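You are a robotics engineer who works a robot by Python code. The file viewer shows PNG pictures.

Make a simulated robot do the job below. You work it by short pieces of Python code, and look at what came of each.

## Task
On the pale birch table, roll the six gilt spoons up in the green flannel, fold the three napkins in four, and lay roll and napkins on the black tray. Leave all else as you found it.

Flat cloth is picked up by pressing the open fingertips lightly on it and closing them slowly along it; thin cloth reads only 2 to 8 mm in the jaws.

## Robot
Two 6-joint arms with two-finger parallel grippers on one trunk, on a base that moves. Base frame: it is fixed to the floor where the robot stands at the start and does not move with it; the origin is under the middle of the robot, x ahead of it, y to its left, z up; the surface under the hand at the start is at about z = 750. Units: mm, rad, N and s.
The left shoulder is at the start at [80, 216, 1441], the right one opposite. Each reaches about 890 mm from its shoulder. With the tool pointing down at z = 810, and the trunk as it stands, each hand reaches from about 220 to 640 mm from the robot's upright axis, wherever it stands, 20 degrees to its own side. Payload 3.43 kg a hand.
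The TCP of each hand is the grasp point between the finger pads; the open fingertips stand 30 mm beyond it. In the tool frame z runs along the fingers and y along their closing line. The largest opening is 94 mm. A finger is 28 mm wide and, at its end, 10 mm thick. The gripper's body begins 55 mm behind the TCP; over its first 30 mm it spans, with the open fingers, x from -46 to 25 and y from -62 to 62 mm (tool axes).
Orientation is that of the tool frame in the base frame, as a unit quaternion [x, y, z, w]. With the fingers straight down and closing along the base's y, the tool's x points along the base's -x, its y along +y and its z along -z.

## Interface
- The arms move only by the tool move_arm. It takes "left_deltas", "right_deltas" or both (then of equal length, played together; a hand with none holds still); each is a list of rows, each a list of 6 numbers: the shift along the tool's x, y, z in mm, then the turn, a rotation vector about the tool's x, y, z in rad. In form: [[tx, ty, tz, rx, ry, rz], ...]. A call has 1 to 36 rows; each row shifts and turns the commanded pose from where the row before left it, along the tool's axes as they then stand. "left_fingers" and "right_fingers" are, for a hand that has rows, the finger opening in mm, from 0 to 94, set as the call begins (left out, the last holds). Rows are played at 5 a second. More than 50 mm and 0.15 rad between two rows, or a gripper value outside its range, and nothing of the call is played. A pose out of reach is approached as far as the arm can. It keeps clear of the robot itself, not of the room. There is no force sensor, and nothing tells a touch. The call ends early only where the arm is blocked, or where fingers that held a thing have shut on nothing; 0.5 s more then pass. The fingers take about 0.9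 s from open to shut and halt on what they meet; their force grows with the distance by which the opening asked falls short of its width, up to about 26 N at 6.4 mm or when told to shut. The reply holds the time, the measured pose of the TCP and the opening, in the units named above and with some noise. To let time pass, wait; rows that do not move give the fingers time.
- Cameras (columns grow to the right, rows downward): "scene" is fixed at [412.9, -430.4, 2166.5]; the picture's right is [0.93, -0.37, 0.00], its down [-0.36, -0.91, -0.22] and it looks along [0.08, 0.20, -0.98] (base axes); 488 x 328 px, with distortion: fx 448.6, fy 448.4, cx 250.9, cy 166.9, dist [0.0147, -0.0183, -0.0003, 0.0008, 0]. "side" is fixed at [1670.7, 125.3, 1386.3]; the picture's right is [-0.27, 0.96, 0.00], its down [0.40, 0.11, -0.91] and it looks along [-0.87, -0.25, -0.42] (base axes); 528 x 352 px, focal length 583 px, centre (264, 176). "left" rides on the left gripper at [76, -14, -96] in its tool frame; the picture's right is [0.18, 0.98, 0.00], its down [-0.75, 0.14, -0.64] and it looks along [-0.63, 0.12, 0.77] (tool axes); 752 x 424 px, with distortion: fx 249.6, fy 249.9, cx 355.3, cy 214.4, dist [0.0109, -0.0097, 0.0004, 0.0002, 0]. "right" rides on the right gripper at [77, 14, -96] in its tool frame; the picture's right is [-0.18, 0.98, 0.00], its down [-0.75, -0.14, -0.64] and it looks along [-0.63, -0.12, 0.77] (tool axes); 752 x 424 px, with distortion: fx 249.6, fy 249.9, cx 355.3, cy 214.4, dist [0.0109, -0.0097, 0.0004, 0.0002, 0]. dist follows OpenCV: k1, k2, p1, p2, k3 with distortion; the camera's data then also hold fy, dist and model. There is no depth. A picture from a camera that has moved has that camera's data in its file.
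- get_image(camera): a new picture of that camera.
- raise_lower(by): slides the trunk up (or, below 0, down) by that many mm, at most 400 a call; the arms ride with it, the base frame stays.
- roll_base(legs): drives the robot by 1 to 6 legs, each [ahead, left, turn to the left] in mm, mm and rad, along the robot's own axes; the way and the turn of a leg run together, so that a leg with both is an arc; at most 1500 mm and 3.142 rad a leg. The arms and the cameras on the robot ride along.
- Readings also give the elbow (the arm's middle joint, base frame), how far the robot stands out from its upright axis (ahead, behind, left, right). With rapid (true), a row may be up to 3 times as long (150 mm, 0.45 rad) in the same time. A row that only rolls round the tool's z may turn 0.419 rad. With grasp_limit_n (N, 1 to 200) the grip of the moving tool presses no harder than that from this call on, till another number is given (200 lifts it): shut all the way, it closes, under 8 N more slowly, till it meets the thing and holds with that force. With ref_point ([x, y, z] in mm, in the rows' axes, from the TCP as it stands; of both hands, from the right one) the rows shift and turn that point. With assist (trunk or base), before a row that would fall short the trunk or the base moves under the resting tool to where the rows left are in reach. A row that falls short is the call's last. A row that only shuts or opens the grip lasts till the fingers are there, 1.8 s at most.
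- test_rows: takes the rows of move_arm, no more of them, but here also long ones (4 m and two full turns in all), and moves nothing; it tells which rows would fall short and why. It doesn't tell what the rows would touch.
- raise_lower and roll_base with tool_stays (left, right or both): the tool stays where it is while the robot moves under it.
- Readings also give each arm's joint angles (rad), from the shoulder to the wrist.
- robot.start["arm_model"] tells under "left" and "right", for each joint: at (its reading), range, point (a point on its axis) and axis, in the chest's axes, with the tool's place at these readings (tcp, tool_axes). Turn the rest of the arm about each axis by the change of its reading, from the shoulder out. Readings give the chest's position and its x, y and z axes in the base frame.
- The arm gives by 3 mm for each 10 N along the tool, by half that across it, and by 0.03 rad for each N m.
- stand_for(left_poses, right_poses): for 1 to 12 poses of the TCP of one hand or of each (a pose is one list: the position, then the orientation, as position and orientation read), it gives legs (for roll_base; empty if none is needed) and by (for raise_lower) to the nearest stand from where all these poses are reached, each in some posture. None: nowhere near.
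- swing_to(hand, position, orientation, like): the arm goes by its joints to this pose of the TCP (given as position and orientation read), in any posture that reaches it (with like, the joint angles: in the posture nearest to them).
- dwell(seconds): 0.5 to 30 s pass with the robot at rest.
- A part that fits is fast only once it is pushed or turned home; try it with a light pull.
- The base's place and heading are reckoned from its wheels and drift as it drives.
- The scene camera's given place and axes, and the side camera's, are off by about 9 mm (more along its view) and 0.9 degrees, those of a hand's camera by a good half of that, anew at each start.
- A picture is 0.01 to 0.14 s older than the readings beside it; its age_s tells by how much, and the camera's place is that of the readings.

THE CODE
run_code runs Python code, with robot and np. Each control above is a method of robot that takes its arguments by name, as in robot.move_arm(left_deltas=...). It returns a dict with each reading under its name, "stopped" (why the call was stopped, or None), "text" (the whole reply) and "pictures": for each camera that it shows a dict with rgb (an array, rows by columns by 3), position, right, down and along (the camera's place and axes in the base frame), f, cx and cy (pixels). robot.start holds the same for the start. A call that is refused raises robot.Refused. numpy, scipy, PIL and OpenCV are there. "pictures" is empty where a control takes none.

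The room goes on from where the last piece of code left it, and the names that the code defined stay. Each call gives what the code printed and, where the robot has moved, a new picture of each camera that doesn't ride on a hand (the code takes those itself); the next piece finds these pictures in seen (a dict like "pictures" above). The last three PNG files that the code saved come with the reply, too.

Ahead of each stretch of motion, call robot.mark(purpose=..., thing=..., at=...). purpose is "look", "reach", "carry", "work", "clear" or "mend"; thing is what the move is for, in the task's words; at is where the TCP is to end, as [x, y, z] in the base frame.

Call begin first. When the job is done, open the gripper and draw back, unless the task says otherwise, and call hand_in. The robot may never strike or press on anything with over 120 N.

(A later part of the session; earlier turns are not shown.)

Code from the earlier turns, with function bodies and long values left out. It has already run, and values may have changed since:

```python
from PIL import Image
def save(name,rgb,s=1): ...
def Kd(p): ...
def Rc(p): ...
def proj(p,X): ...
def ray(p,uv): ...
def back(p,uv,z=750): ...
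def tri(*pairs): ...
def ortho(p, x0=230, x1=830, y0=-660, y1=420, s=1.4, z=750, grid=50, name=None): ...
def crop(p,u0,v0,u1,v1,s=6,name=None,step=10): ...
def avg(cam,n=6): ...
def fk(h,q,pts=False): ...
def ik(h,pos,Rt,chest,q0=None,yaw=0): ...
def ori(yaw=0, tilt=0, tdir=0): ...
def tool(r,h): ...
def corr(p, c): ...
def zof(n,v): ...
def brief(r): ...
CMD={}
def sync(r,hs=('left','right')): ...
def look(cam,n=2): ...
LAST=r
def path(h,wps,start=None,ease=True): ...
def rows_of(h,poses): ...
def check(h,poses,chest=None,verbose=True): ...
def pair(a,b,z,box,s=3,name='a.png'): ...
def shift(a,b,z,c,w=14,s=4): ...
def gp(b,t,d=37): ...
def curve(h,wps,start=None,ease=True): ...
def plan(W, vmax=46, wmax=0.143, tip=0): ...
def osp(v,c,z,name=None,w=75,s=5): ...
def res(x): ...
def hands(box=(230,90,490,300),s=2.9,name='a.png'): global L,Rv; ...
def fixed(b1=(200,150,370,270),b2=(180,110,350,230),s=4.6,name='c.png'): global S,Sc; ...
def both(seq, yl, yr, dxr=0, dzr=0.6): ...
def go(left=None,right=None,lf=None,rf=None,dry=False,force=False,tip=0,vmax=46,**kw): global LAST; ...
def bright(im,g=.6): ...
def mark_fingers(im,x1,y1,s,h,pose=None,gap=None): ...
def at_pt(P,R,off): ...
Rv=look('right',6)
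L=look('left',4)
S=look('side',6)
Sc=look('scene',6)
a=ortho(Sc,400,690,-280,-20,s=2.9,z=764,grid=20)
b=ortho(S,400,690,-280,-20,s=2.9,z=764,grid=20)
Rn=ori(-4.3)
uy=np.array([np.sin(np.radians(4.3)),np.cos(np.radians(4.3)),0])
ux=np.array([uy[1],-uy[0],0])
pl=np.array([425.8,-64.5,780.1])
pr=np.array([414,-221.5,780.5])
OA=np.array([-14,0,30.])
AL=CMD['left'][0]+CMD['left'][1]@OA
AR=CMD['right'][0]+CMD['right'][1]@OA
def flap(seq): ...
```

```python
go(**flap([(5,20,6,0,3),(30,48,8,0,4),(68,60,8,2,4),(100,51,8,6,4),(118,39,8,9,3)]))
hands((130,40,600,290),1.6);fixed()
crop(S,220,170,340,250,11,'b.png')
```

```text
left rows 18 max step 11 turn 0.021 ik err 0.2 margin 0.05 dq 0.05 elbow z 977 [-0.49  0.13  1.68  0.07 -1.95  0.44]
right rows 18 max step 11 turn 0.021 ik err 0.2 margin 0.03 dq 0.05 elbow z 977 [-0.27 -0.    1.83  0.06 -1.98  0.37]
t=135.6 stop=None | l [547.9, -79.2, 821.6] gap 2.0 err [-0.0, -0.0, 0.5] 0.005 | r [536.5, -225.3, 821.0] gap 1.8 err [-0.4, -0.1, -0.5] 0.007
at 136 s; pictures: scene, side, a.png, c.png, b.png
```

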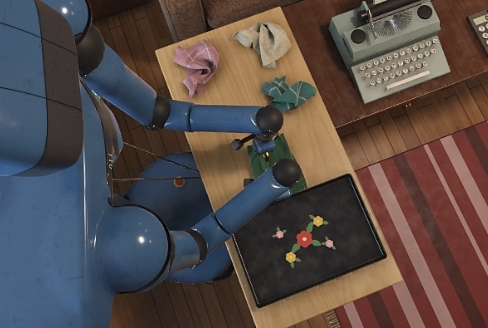

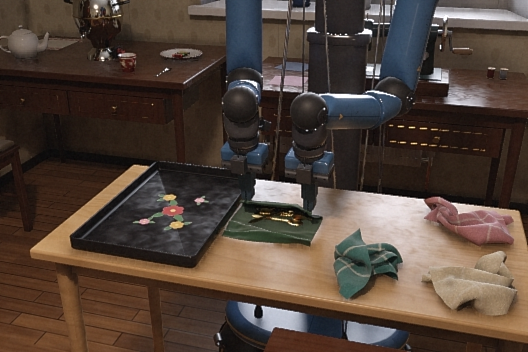

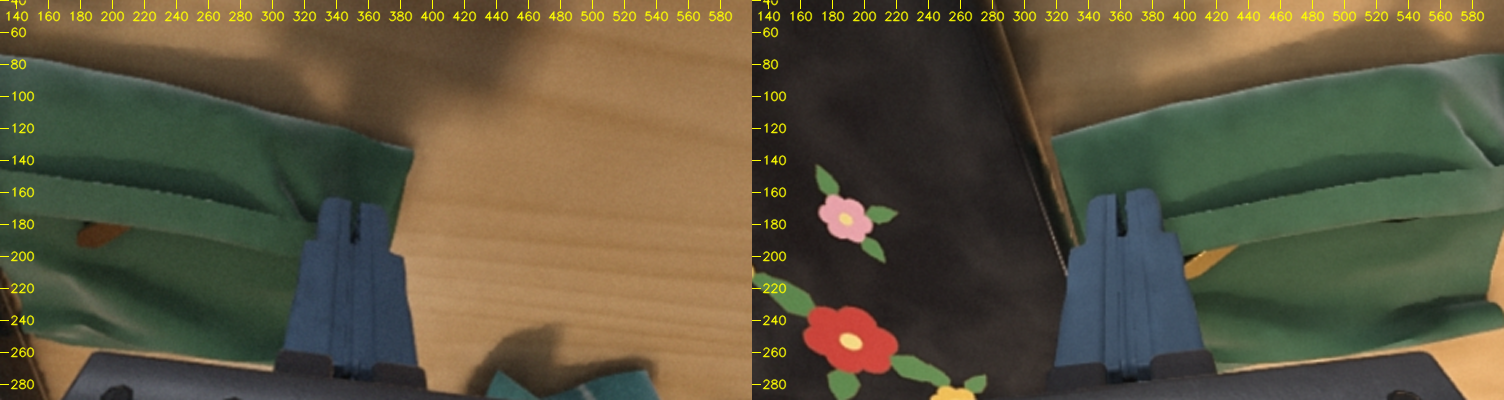

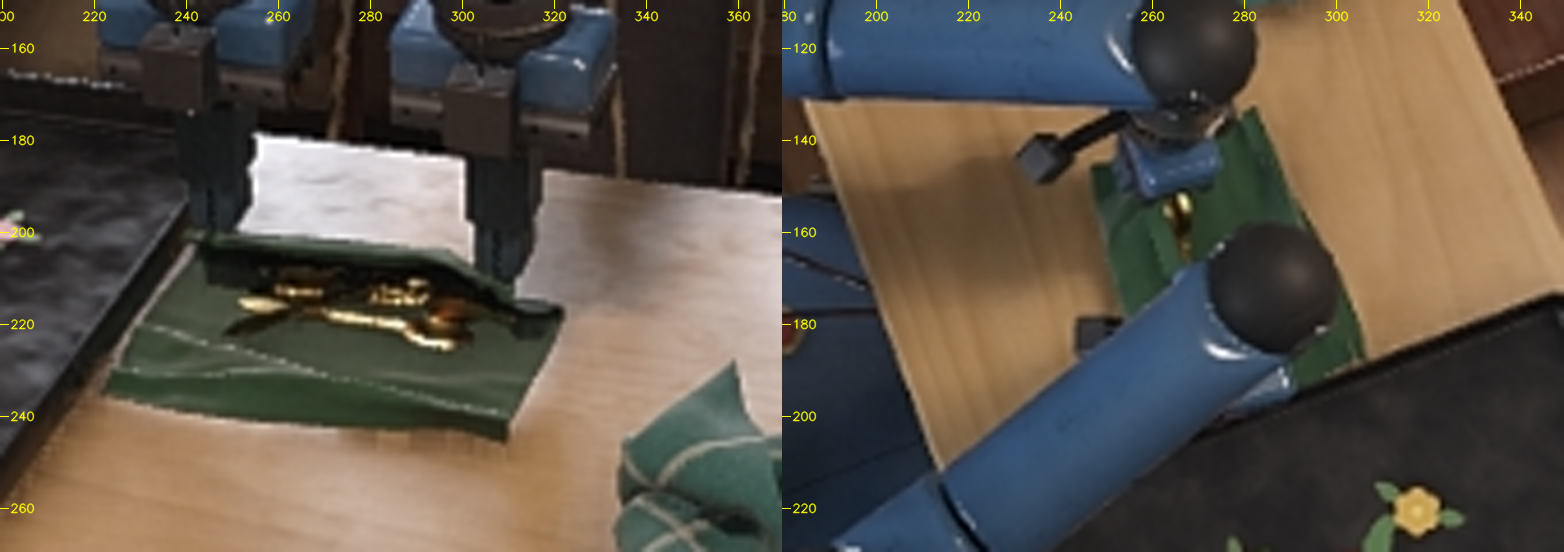

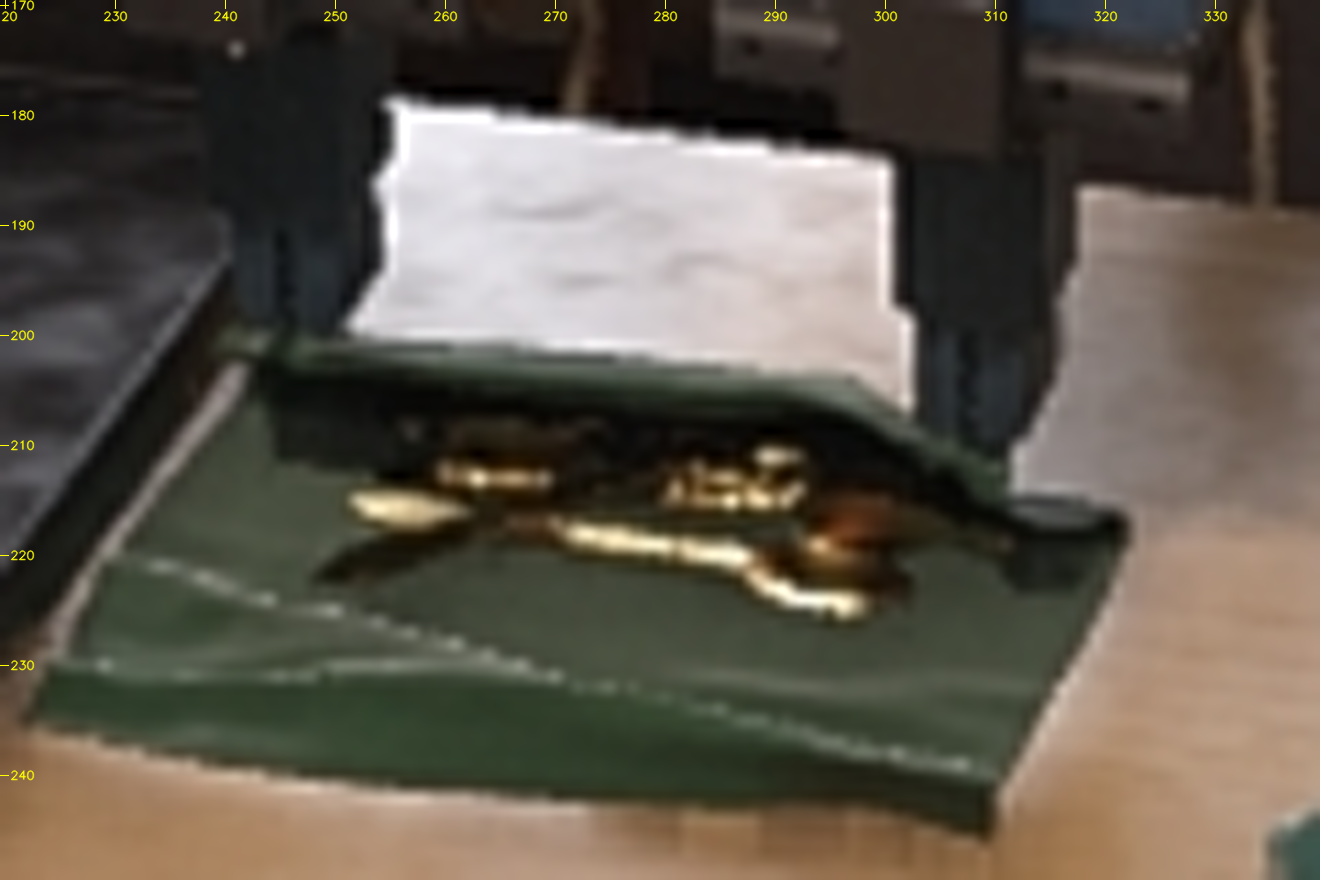

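```python
OE=np.array([-5,0,30.])
EL=AL-9*ux;ER=AR-9*ux
def flap2(seq):
    l=[];r_=[]
    for s_,h_,o,yw,t,n in seq:
        R1=ori(-4.3-yw,t,175.7);R2=ori(-4.3+yw,t,175.7)
        l.append((at_pt(EL+s_*ux+o*uy+[0,0,h_],R1,OE),R1,n));r_.append((at_pt(ER+s_*ux-o*uy+[0,0,h_],R2,OE),R2,n))
    return dict(left=l,right=r_)
go(**flap2([(104,56,8,25,2,4),(98,62,9,65,0,5),(102,61,9,105,0,5)]))
hands((130,40,600,290),1.6);fixed()
crop(S,220,170,340,250,11,'b.png')
```

```text
left rows 15 max step 8 turn 0.140 ik err 0.1 margin 0.06 dq 0.14 elbow z 978 [-0.53  0.01  1.89  0.   -1.9  -1.38]
right rows 15 max step 8 turn 0.140 ik err 0.1 margin 0.03 dq 0.14 elbow z 977 [-0.31 -0.11  2.02  0.   -1.91 -1.45]
t=139.0 stop=None | l [534.3, -72.9, 842.0] gap 1.8 err [0.5, -0.6, 0.7] 0.005 | r [521.8, -229.4, 841.6] gap 1.8 err [-0.2, 0.5, -0.1] 0.005
at 139 s; pictures: scene, side, a.png, c.png, b.png
```

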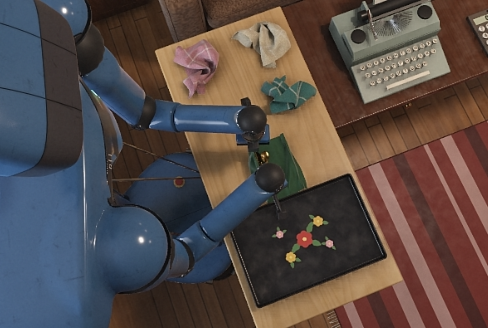

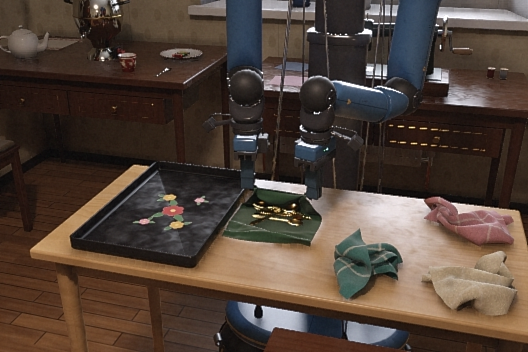

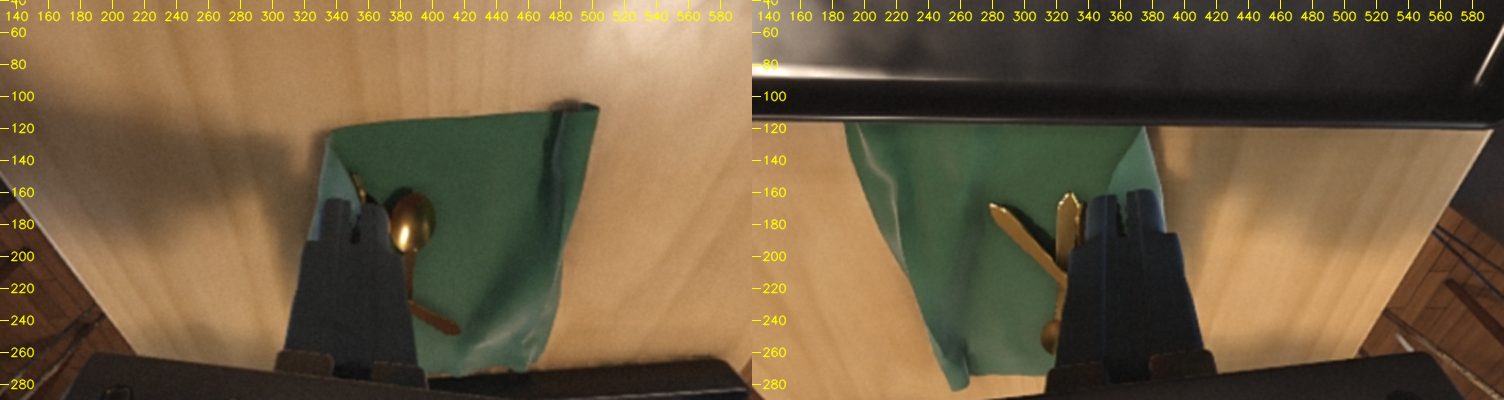

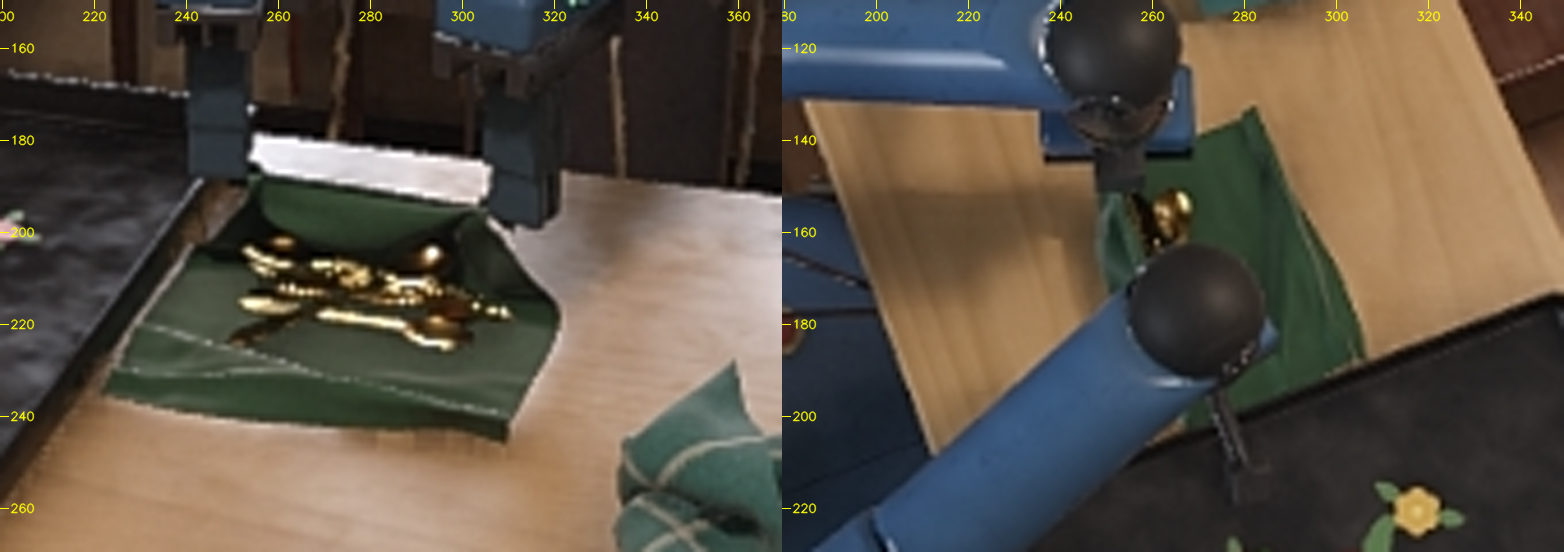

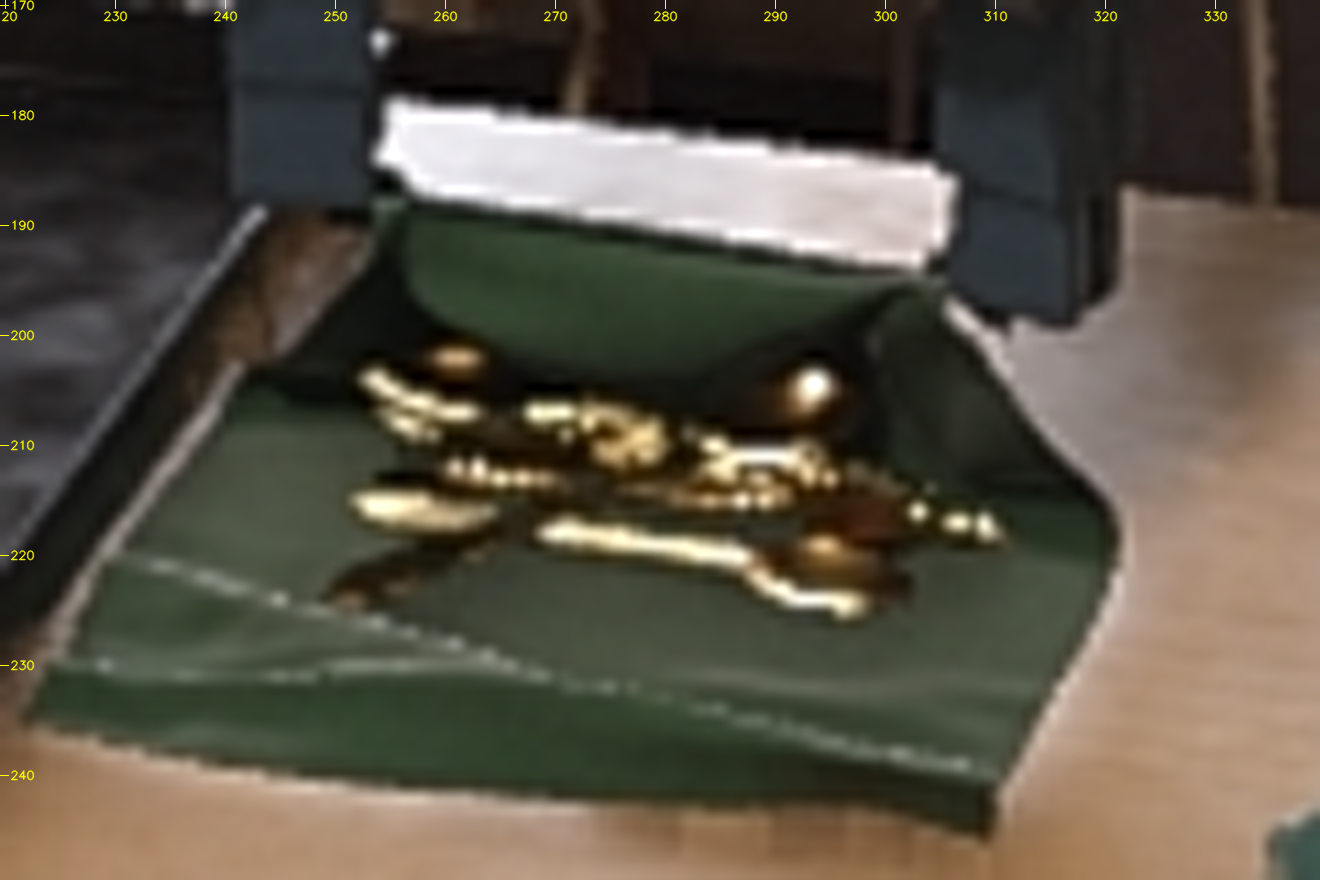

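```python
go(**flap2([(120,51,9,105,0,3),(133,37,9,105,0,4)]))
S=look('side',3);crop(S,220,170,340,250,6.5,'b.png')
robot.mark(purpose='clear',thing='green flannel',at=[600,-75,835])
go(lf=16,rf=16,grasp_limit_n=200)
l0=CMD['left'][0];r0=CMD['right'][0]
go(left=[(l0+[8,8,14],None,3),(l0+[50,6,18],ori(-94),4)],right=[(r0+[8,-6,14],None,3),(r0+[50,8,18],ori(86),4)])
hands((130,40,600,290),1.6);fixed()
```

```text
left rows 7 max step 9 turn 0.000 ik err 0.1 margin 0.12 dq 0.03 elbow z 979 [-0.5   0.08  1.73  0.   -1.81 -1.41]
right rows 7 max step 9 turn 0.000 ik err 0.1 margin 0.11 dq 0.03 elbow z 977 [-0.27 -0.05  1.88  0.   -1.83 -1.48]
t=140.9 stop=None | l [565.0, -74.6, 817.7] gap 1.8 err [0.3, 0.0, 0.4] 0.005 | r [552.2, -231.7, 817.2] gap 1.8 err [-0.7, 0.6, -0.5] 0.004
t=141.6 stop=None | l [565.1, -74.5, 817.3] gap 15.8 err [0.4, 0.1, 0.0] 0.007 | r [552.3, -231.9, 816.9] gap 15.8 err [-0.6, 0.4, -0.8] 0.004
left rows 7 max step 14 turn 0.092 ik err 0.1 margin 0.15 dq 0.08 elbow z 983 [-0.43  0.2   1.64  0.   -1.84 -1.21]
right rows 7 max step 15 turn 0.088 ik err 0.1 margin 0.13 dq 0.09 elbow z 977 [-0.26  0.1   1.77  0.   -1.87 -1.24]
t=143.5 stop=None | l [614.9, -68.2, 835.6] gap 15.8 err [0.2, 0.4, 0.3] 0.004 | r [602.8, -224.1, 835.1] gap 15.8 err [-0.1, 0.2, -0.6] 0.003
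at 144 s; pictures: scene, side, b.png, a.png, c.png
```

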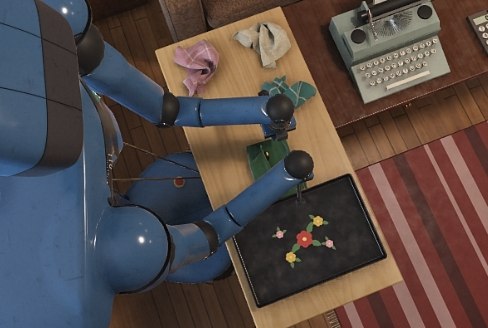

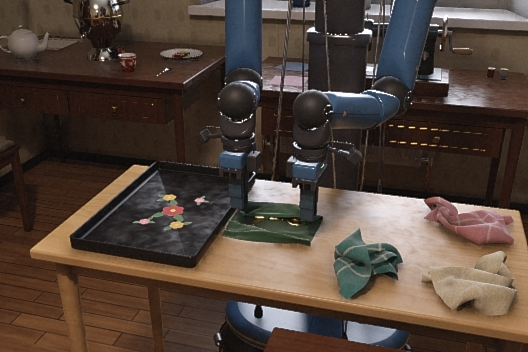

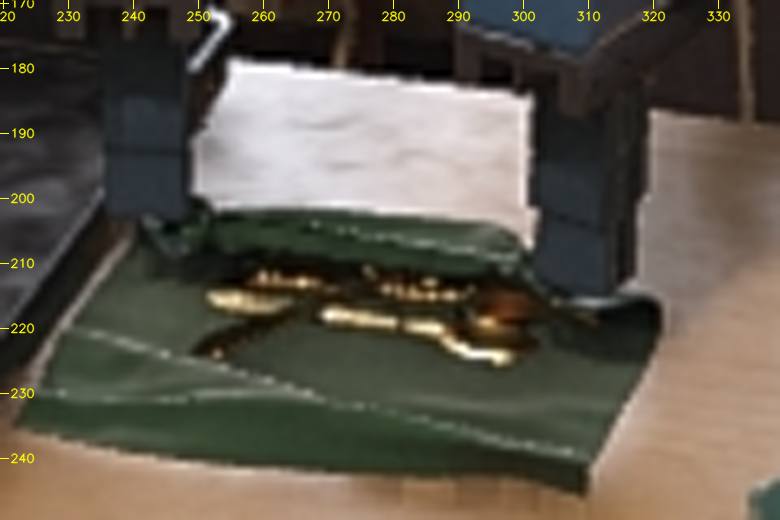

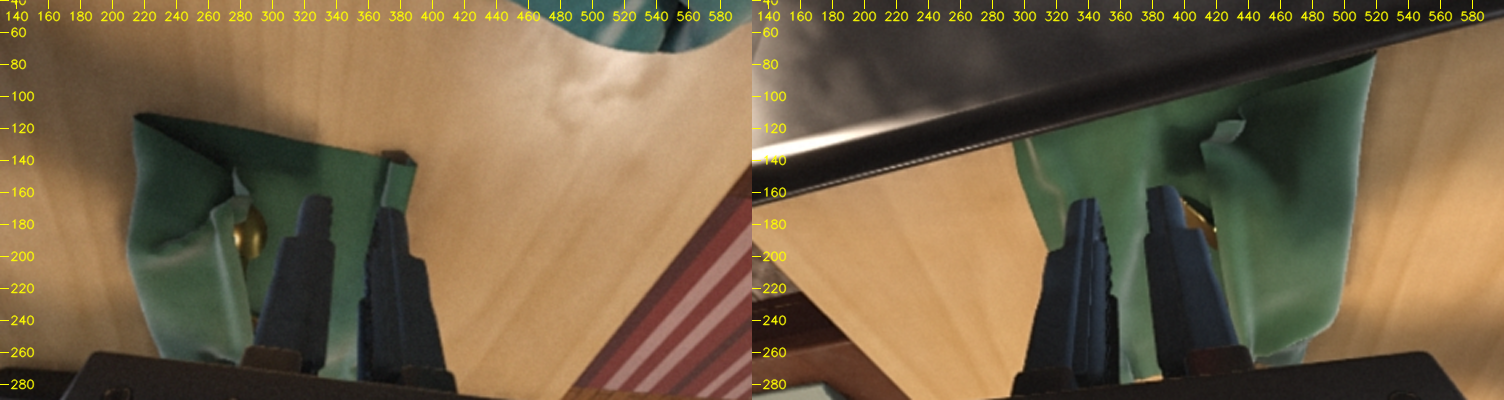

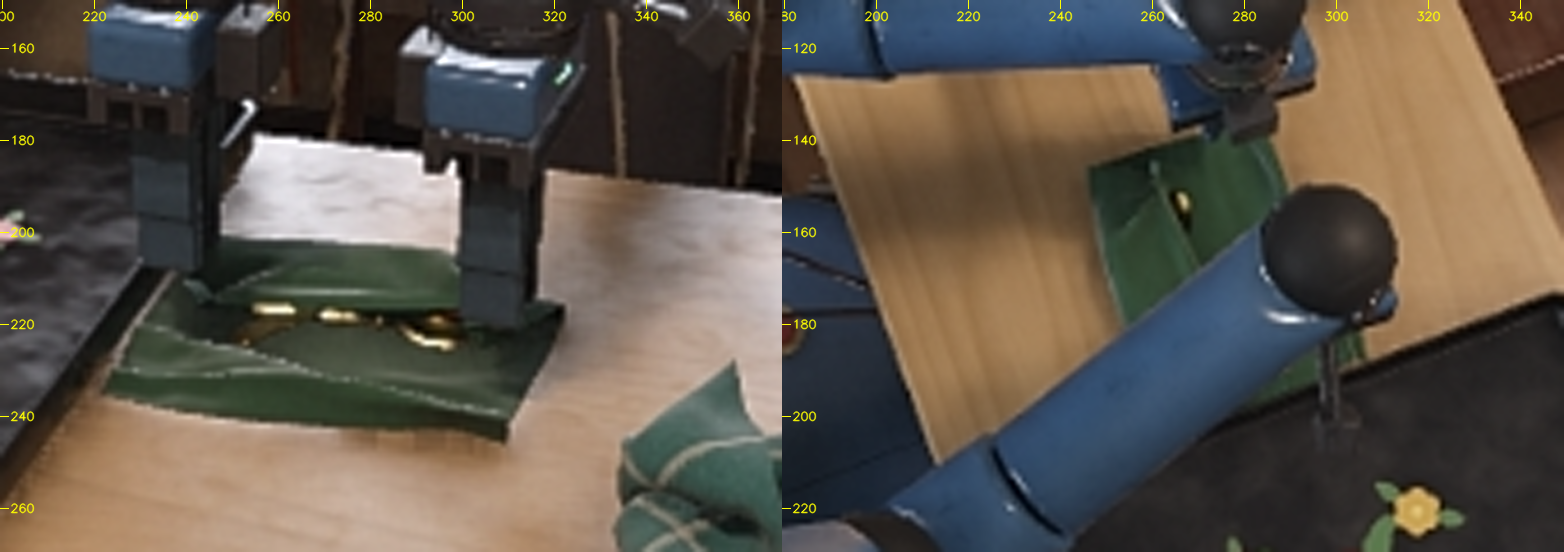

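```python
L=look('left',5);Rv=look('right',5);S=look('side',5)
Image.fromarray(bright(np.hstack([crop(L,200,95,400,285,3.9,step=20),crop(Rv,290,60,530,290,3.22,step=20)[:741]]) if False else np.hstack([crop(L,200,90,400,290,3.8,step=20),crop(Rv,320,70,520,270,3.8,step=20)]),.75)).save('a.png')
a=ortho(L,470,680,-260,-30,s=3.3,z=765,grid=20);b=ortho(Rv,470,680,-260,-30,s=3.3,z=765,grid=20)
Image.fromarray(bright(np.hstack([a,b]),.8)).save('b.png')
Image.fromarray(bright(crop(S,215,190,330,255,12),.75)).save('c.png')
```

```text
at 144 s; pictures: a.png, b.png, c.png
```

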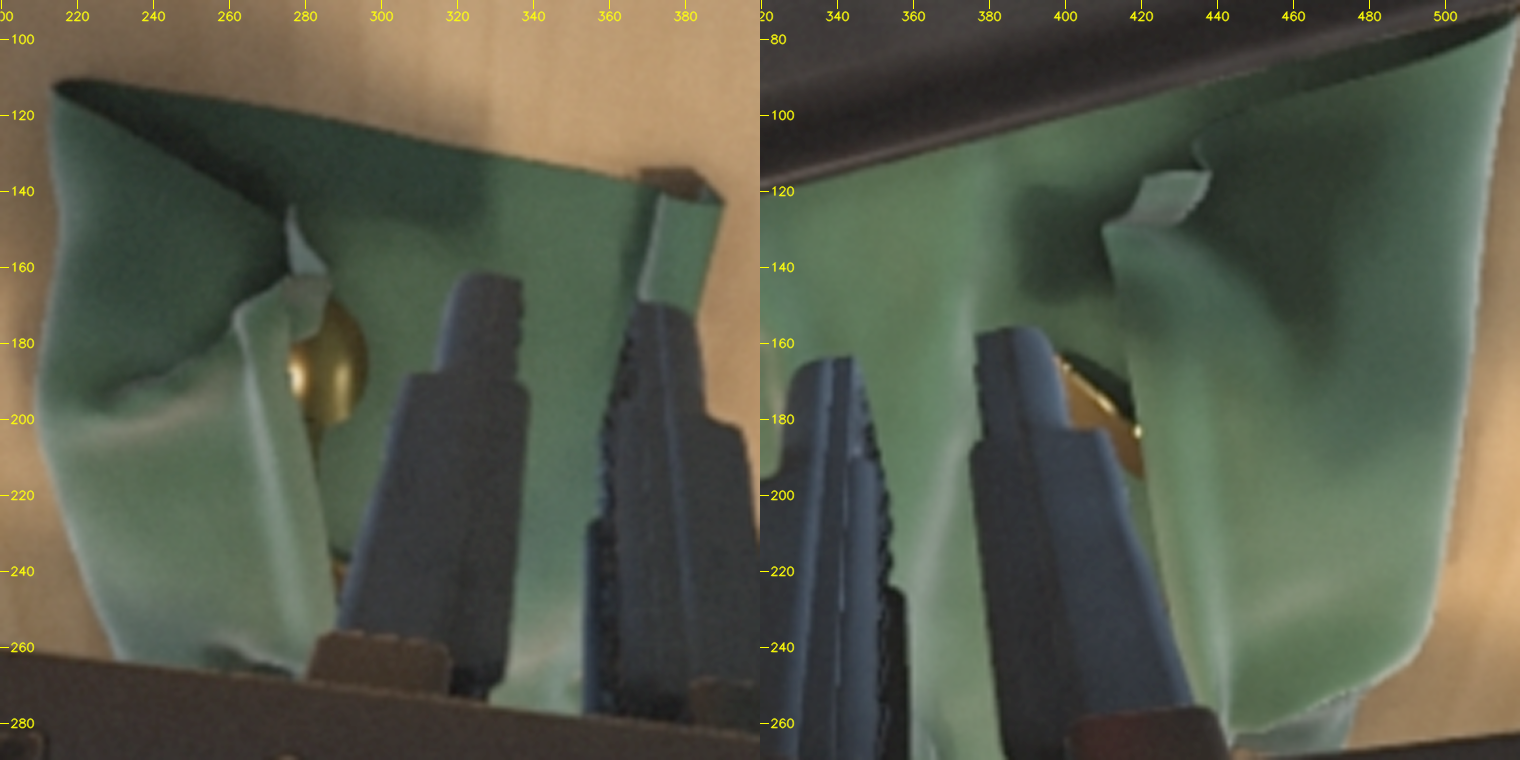

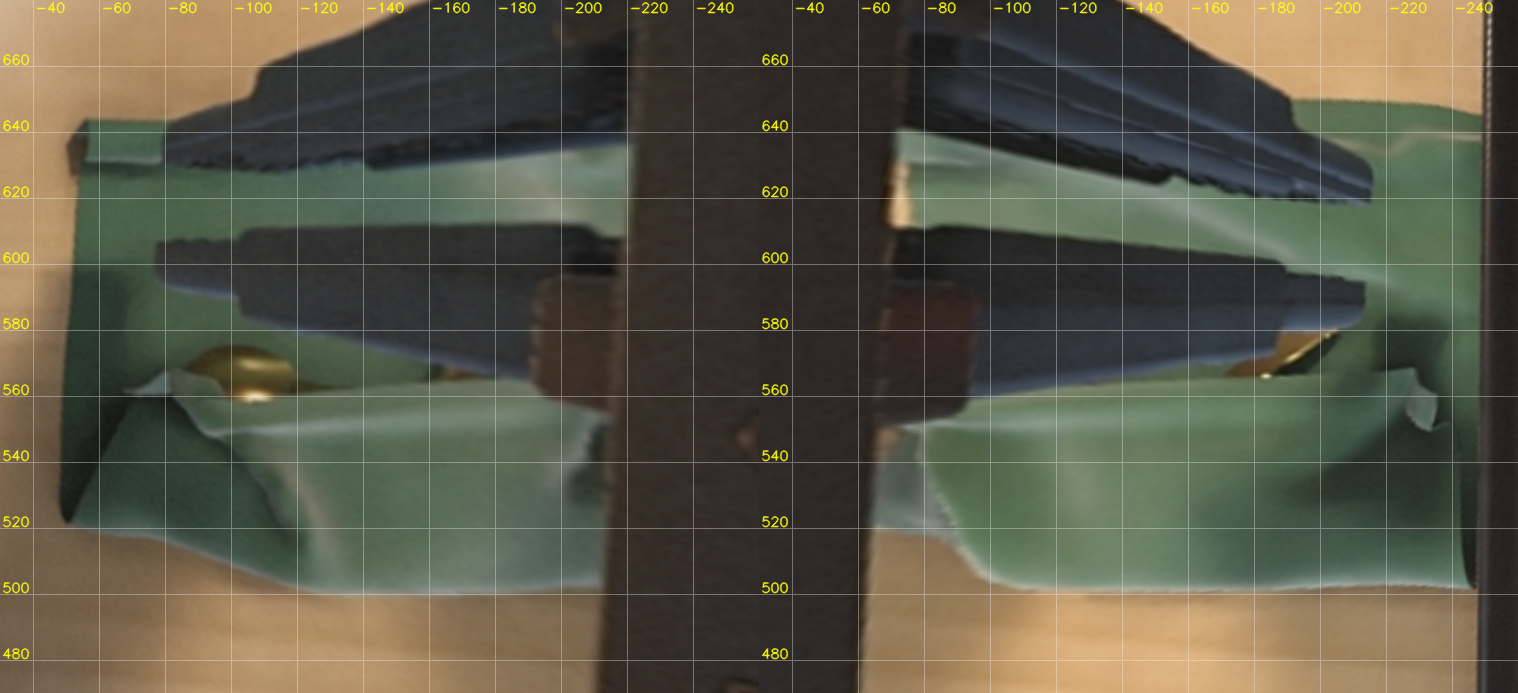

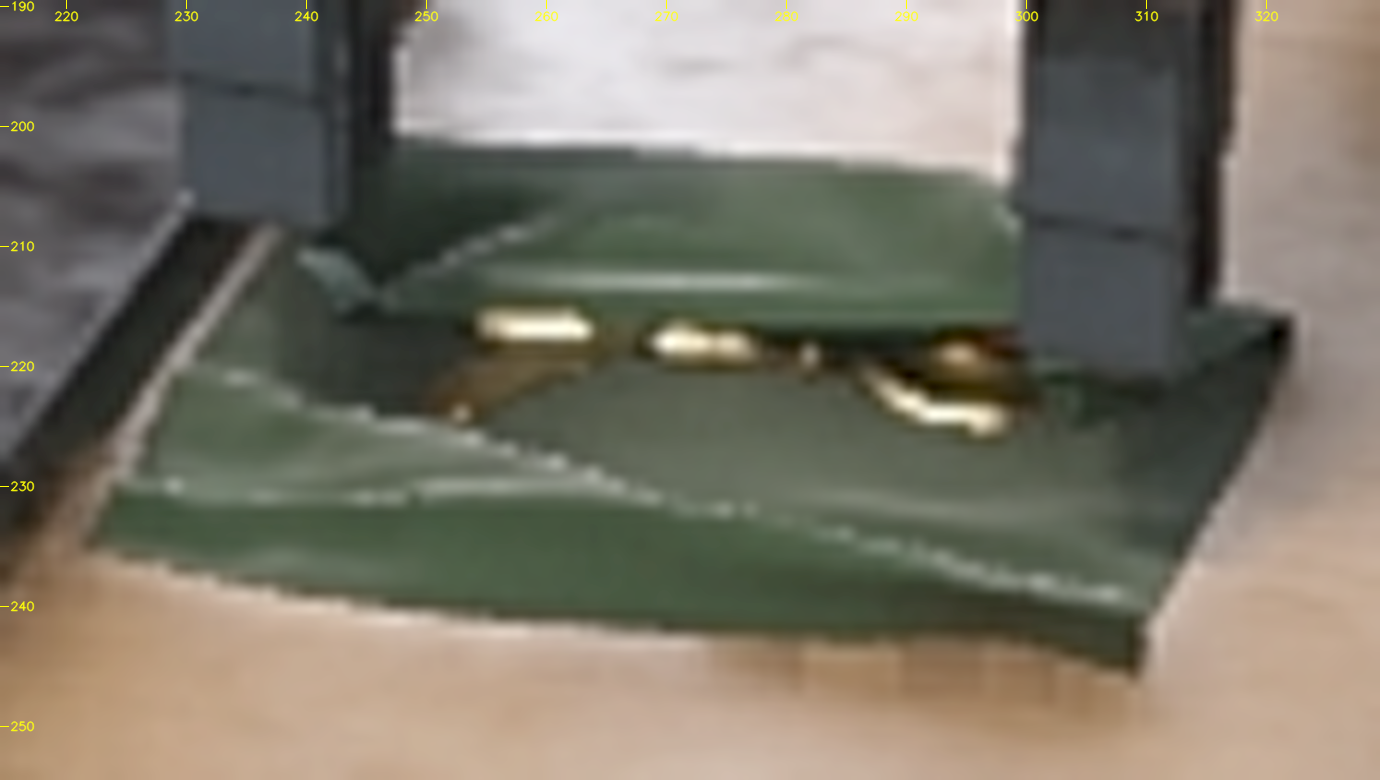

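```python
robot.mark(purpose='reach',thing='green flannel',at=[652,-76,805])
go(left=[([640,-72,826],ori(-140),6),([652,-74,806],ori(-182),6)],right=[([635,-224,828],ori(135),6),([654,-224,808],ori(178),6)],lf=24,rf=24)
hands((130,40,600,290),1.6);fixed()
a=ortho(L,540,690,-180,-30,s=5,z=752,grid=10);b=ortho(Rv,540,690,-280,-130,s=5,z=752,grid=10)
Image.fromarray(bright(np.hstack([mark_fingers(a,690,-30,5,'left'),mark_fingers(b,690,-130,5,'right')]),.8)).save('b.png')
```

```text
left rows 14 max step 5 turn 0.132 ik err 0.0 margin 0.17 dq 0.13 elbow z 994 [-0.41  0.3   1.41 -0.   -1.71 -2.77]
right rows 14 max step 5 turn 0.135 ik err 0.0 margin 0.13 dq 0.14 elbow z 984 [-0.23  0.23  1.51  0.   -1.74 -2.87]
t=146.8 stop=None | l [652.2, -74.0, 806.6] gap 23.8 err [0.2, 0.0, 0.6] 0.006 | r [653.2, -223.8, 807.3] gap 23.8 err [-0.8, 0.2, -0.7] 0.004
at 147 s; pictures: scene, side, a.png, c.png, b.png
```

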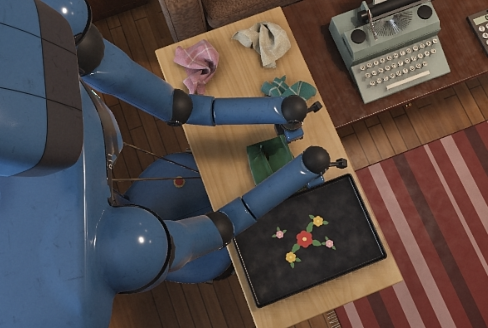

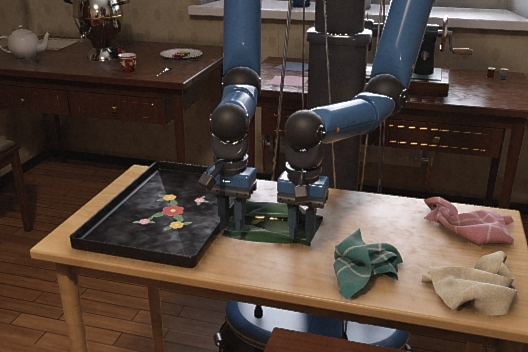

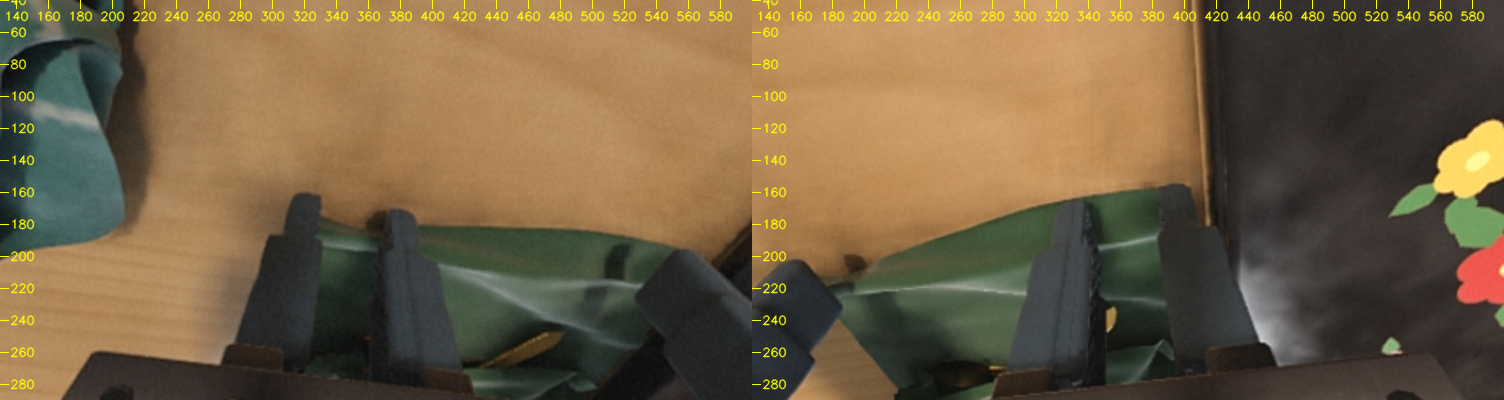

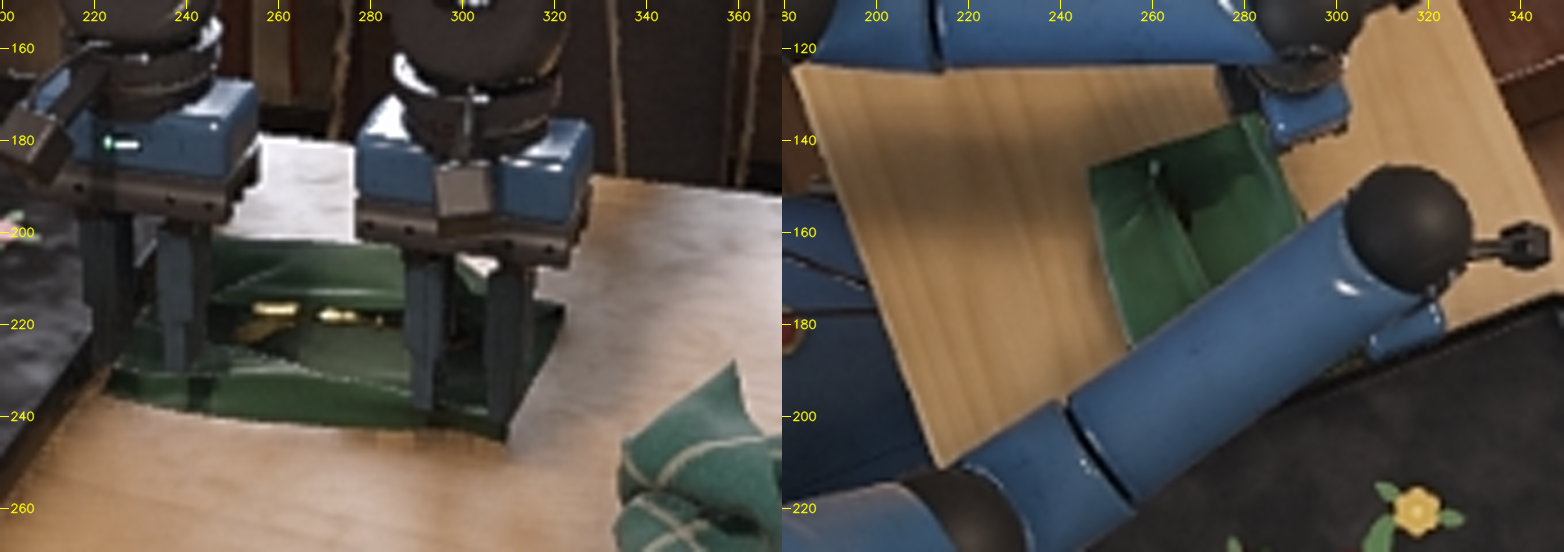

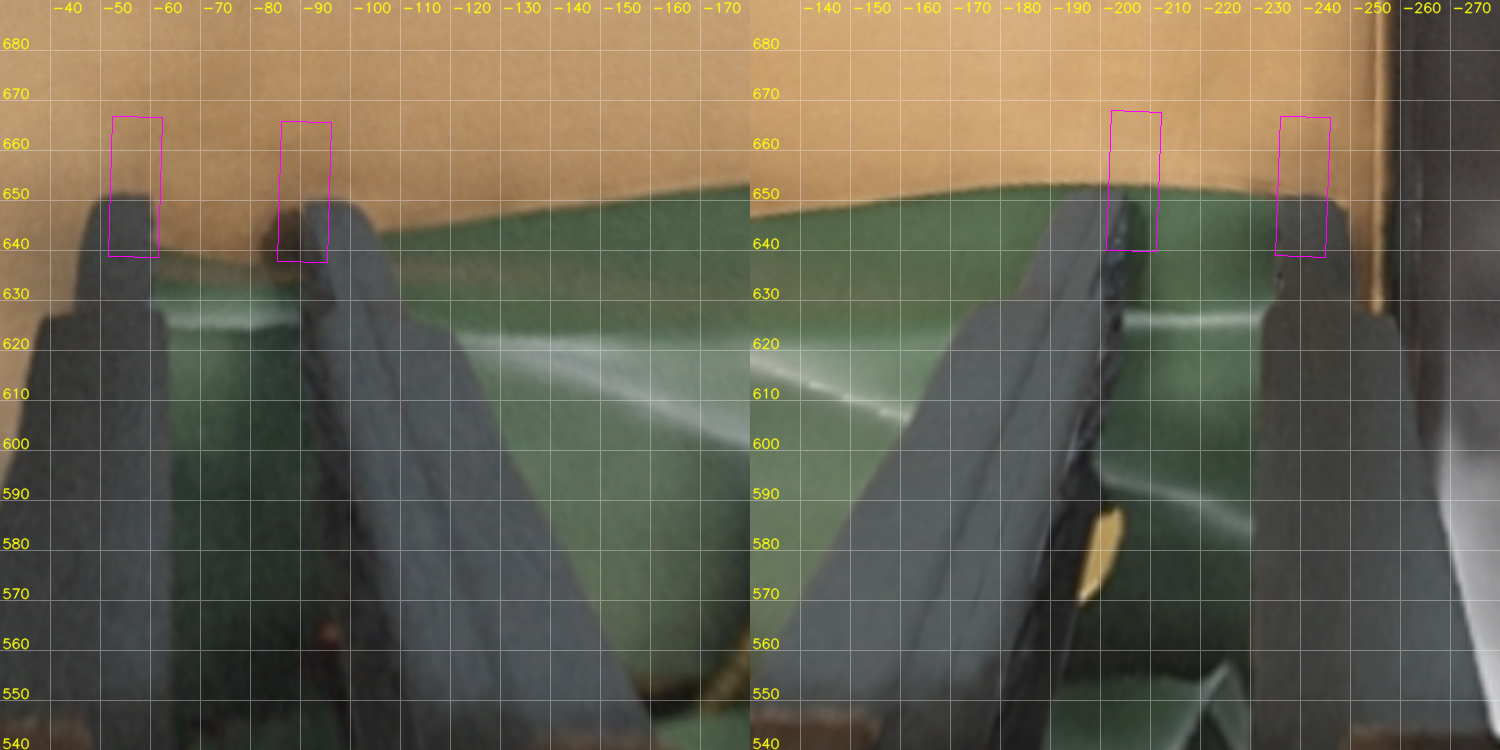

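```python
robot.mark(purpose='work',thing='green flannel',at=[640,-74,780.3])
go(left=[([648,-74,793],None,3),([641,-74,787],None,3),([640,-74,780.2],None,3)],right=[([657.5,-224.5,790],None,5),([658,-224.5,780.6],None,4)])
hands((230,110,490,290),2.9);fixed()
a=ortho(L,540,690,-180,-30,s=5,z=752,grid=10);b=ortho(Rv,540,690,-280,-130,s=5,z=752,grid=10)
Image.fromarray(bright(np.hstack([mark_fingers(a,690,-30,5,'left'),mark_fingers(b,690,-130,5,'right')]),.8)).save('b.png')
```

```text
left rows 9 max step 6 turn 0.000 ik err 0.0 margin 0.23 dq 0.02 elbow z 1001 [-0.42  0.26  1.37 -0.   -1.64 -2.76]
right rows 9 max step 5 turn 0.000 ik err 0.0 margin 0.12 dq 0.02 elbow z 996 [-0.23  0.23  1.42  0.   -1.65 -2.88]
t=148.7 stop=None | l [639.8, -74.2, 782.7] gap 24.0 err [-0.2, -0.2, 2.5] 0.008 | r [656.7, -224.2, 781.4] gap 23.8 err [-1.3, 0.3, 0.8] 0.005
at 149 s; pictures: scene, side, a.png, c.png, b.png
```

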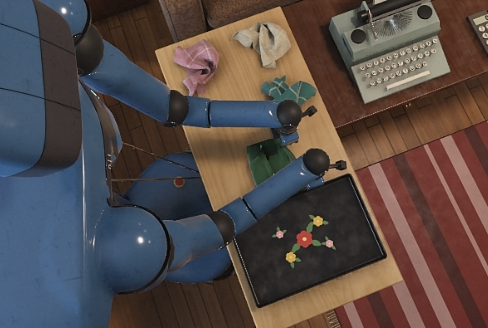

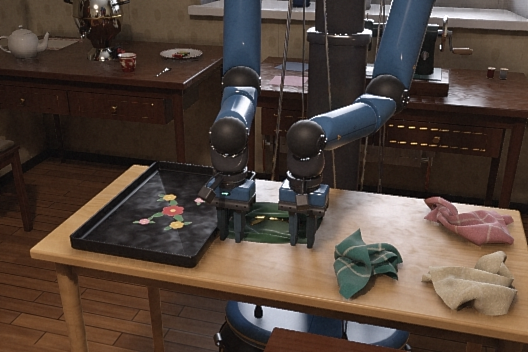

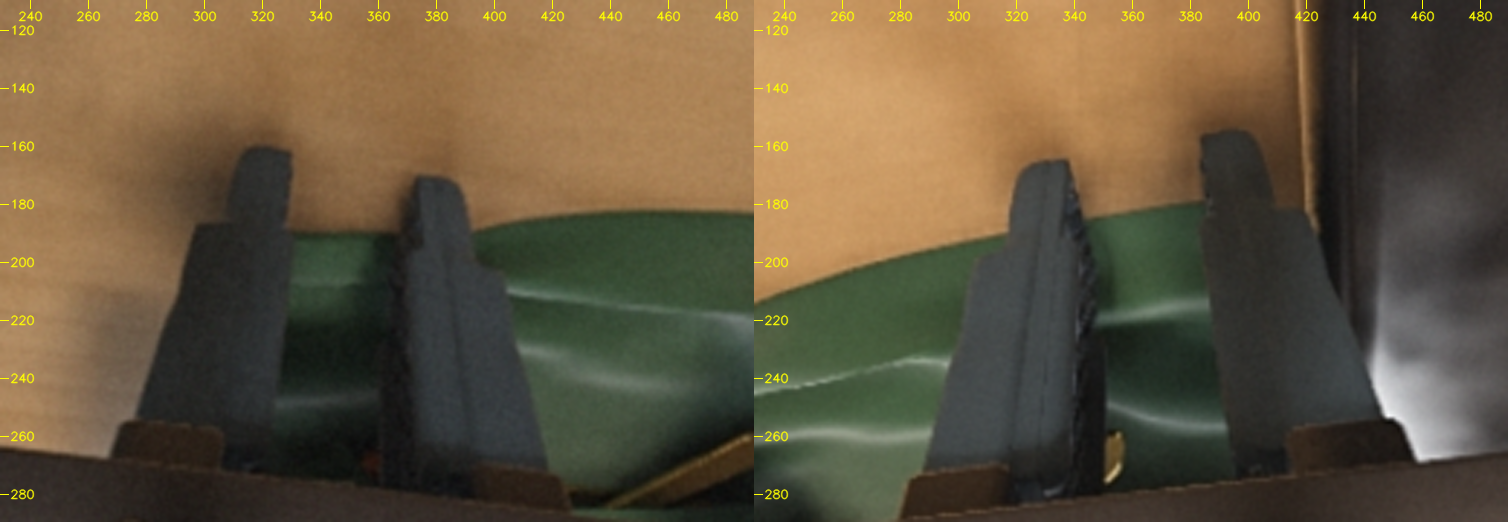

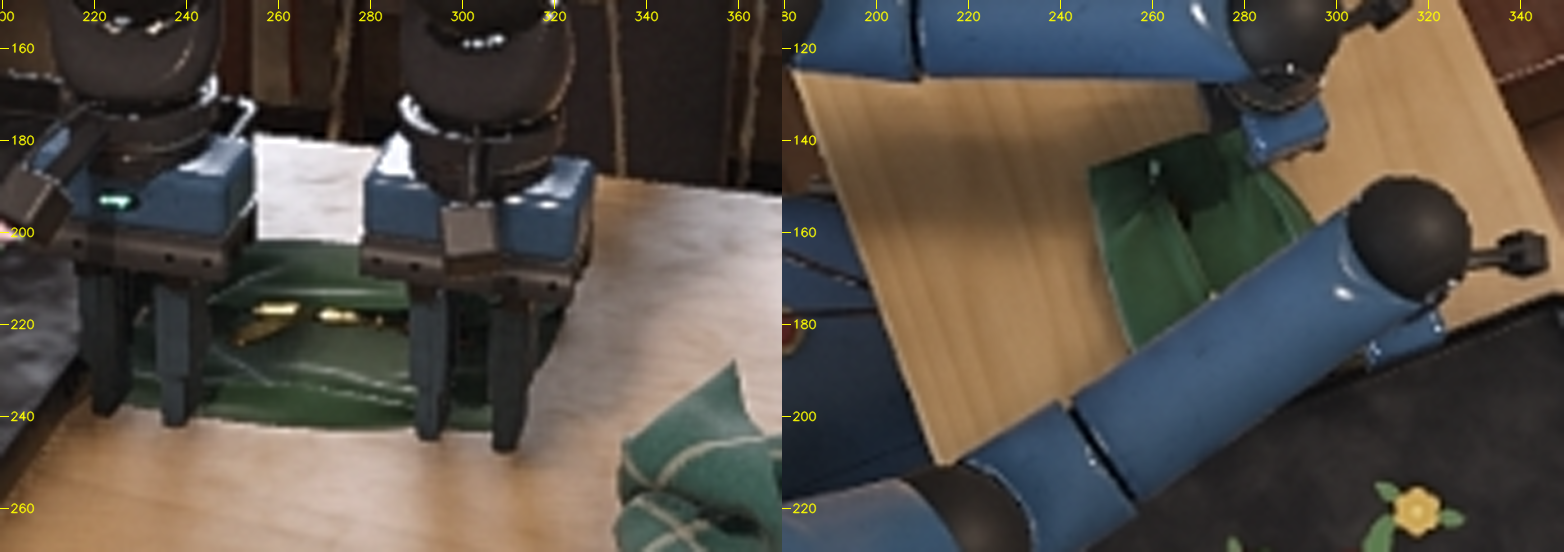

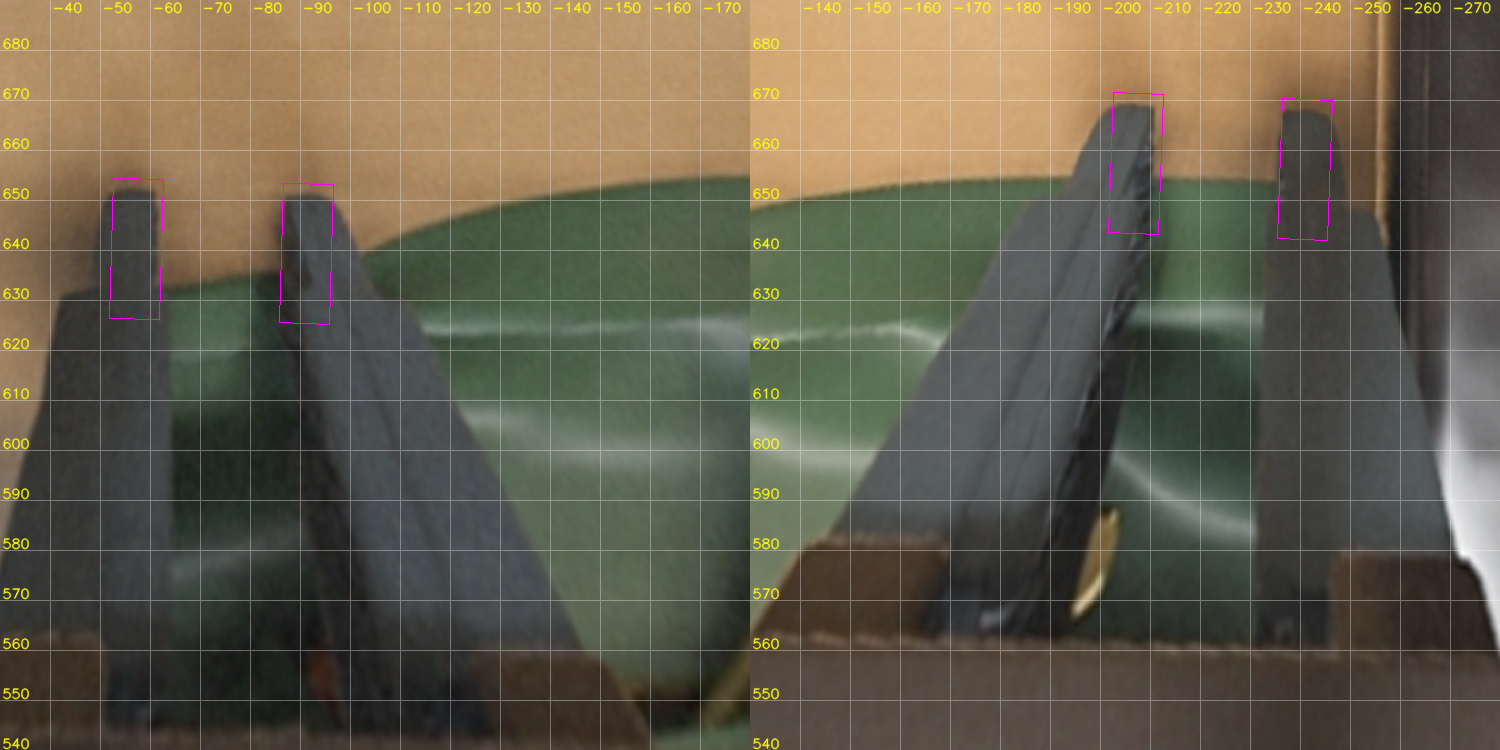

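```python
hands(box=(230,90,490,300),s=2.9,name='a.png')
fixed()
A=ortho(L,470,720,-300,20,s=2.6,z=752,grid=20);B=ortho(Rv,470,720,-300,20,s=2.6,z=752,grid=20)
for h in ('left','right'):
    mark_fingers(A,720,20,2.6,h);mark_fingers(B,720,20,2.6,h)
Image.fromarray(np.hstack([A,B])).save('b.png')
print(LAST['text'])
```

```text
time_s: 148.7
left_position: [639.8, -74.2, 782.7]
left_orientation: [1.0, -0.014, -0.001, 0.002]
left_finger_gap: 24.0
left_joint angles: [-0.415, 0.265, 0.0, 1.379, 0.003, -1.646, -2.758]
left_elbow: [348.0, 54.0, 1001.0]
right_position: [656.7, -224.2, 781.4]
right_orientation: [1.0, -0.018, 0.001, -0.002]
right_finger_gap: 23.8
right_joint angles: [-0.225, 0.232, 0.0, 1.422, 0.003, -1.651, -2.876]
right_elbow: [346.0, -297.0, 997.0]
left joints allow a turn about the tool's z of: [0.175, -5.76]
right joints allow a turn about the tool's z of: [5.76, 0.0]
trunk travel left (down, up): [-673.0, 167.0]
robot x, y, heading: [149.7, -111.3, 0.003]
stands out: [610.0, 400.0, 380.0, 380.0]
chest position: [148.3, -109.0, 1341.0]
chest axes: [[1.0, 0.0029, 0.0006], [-0.0029, 1.0, 0.0], [-0.0006, 0.0, 1.0]]
at 149 s; pictures: a.png, c.png, b.png
```

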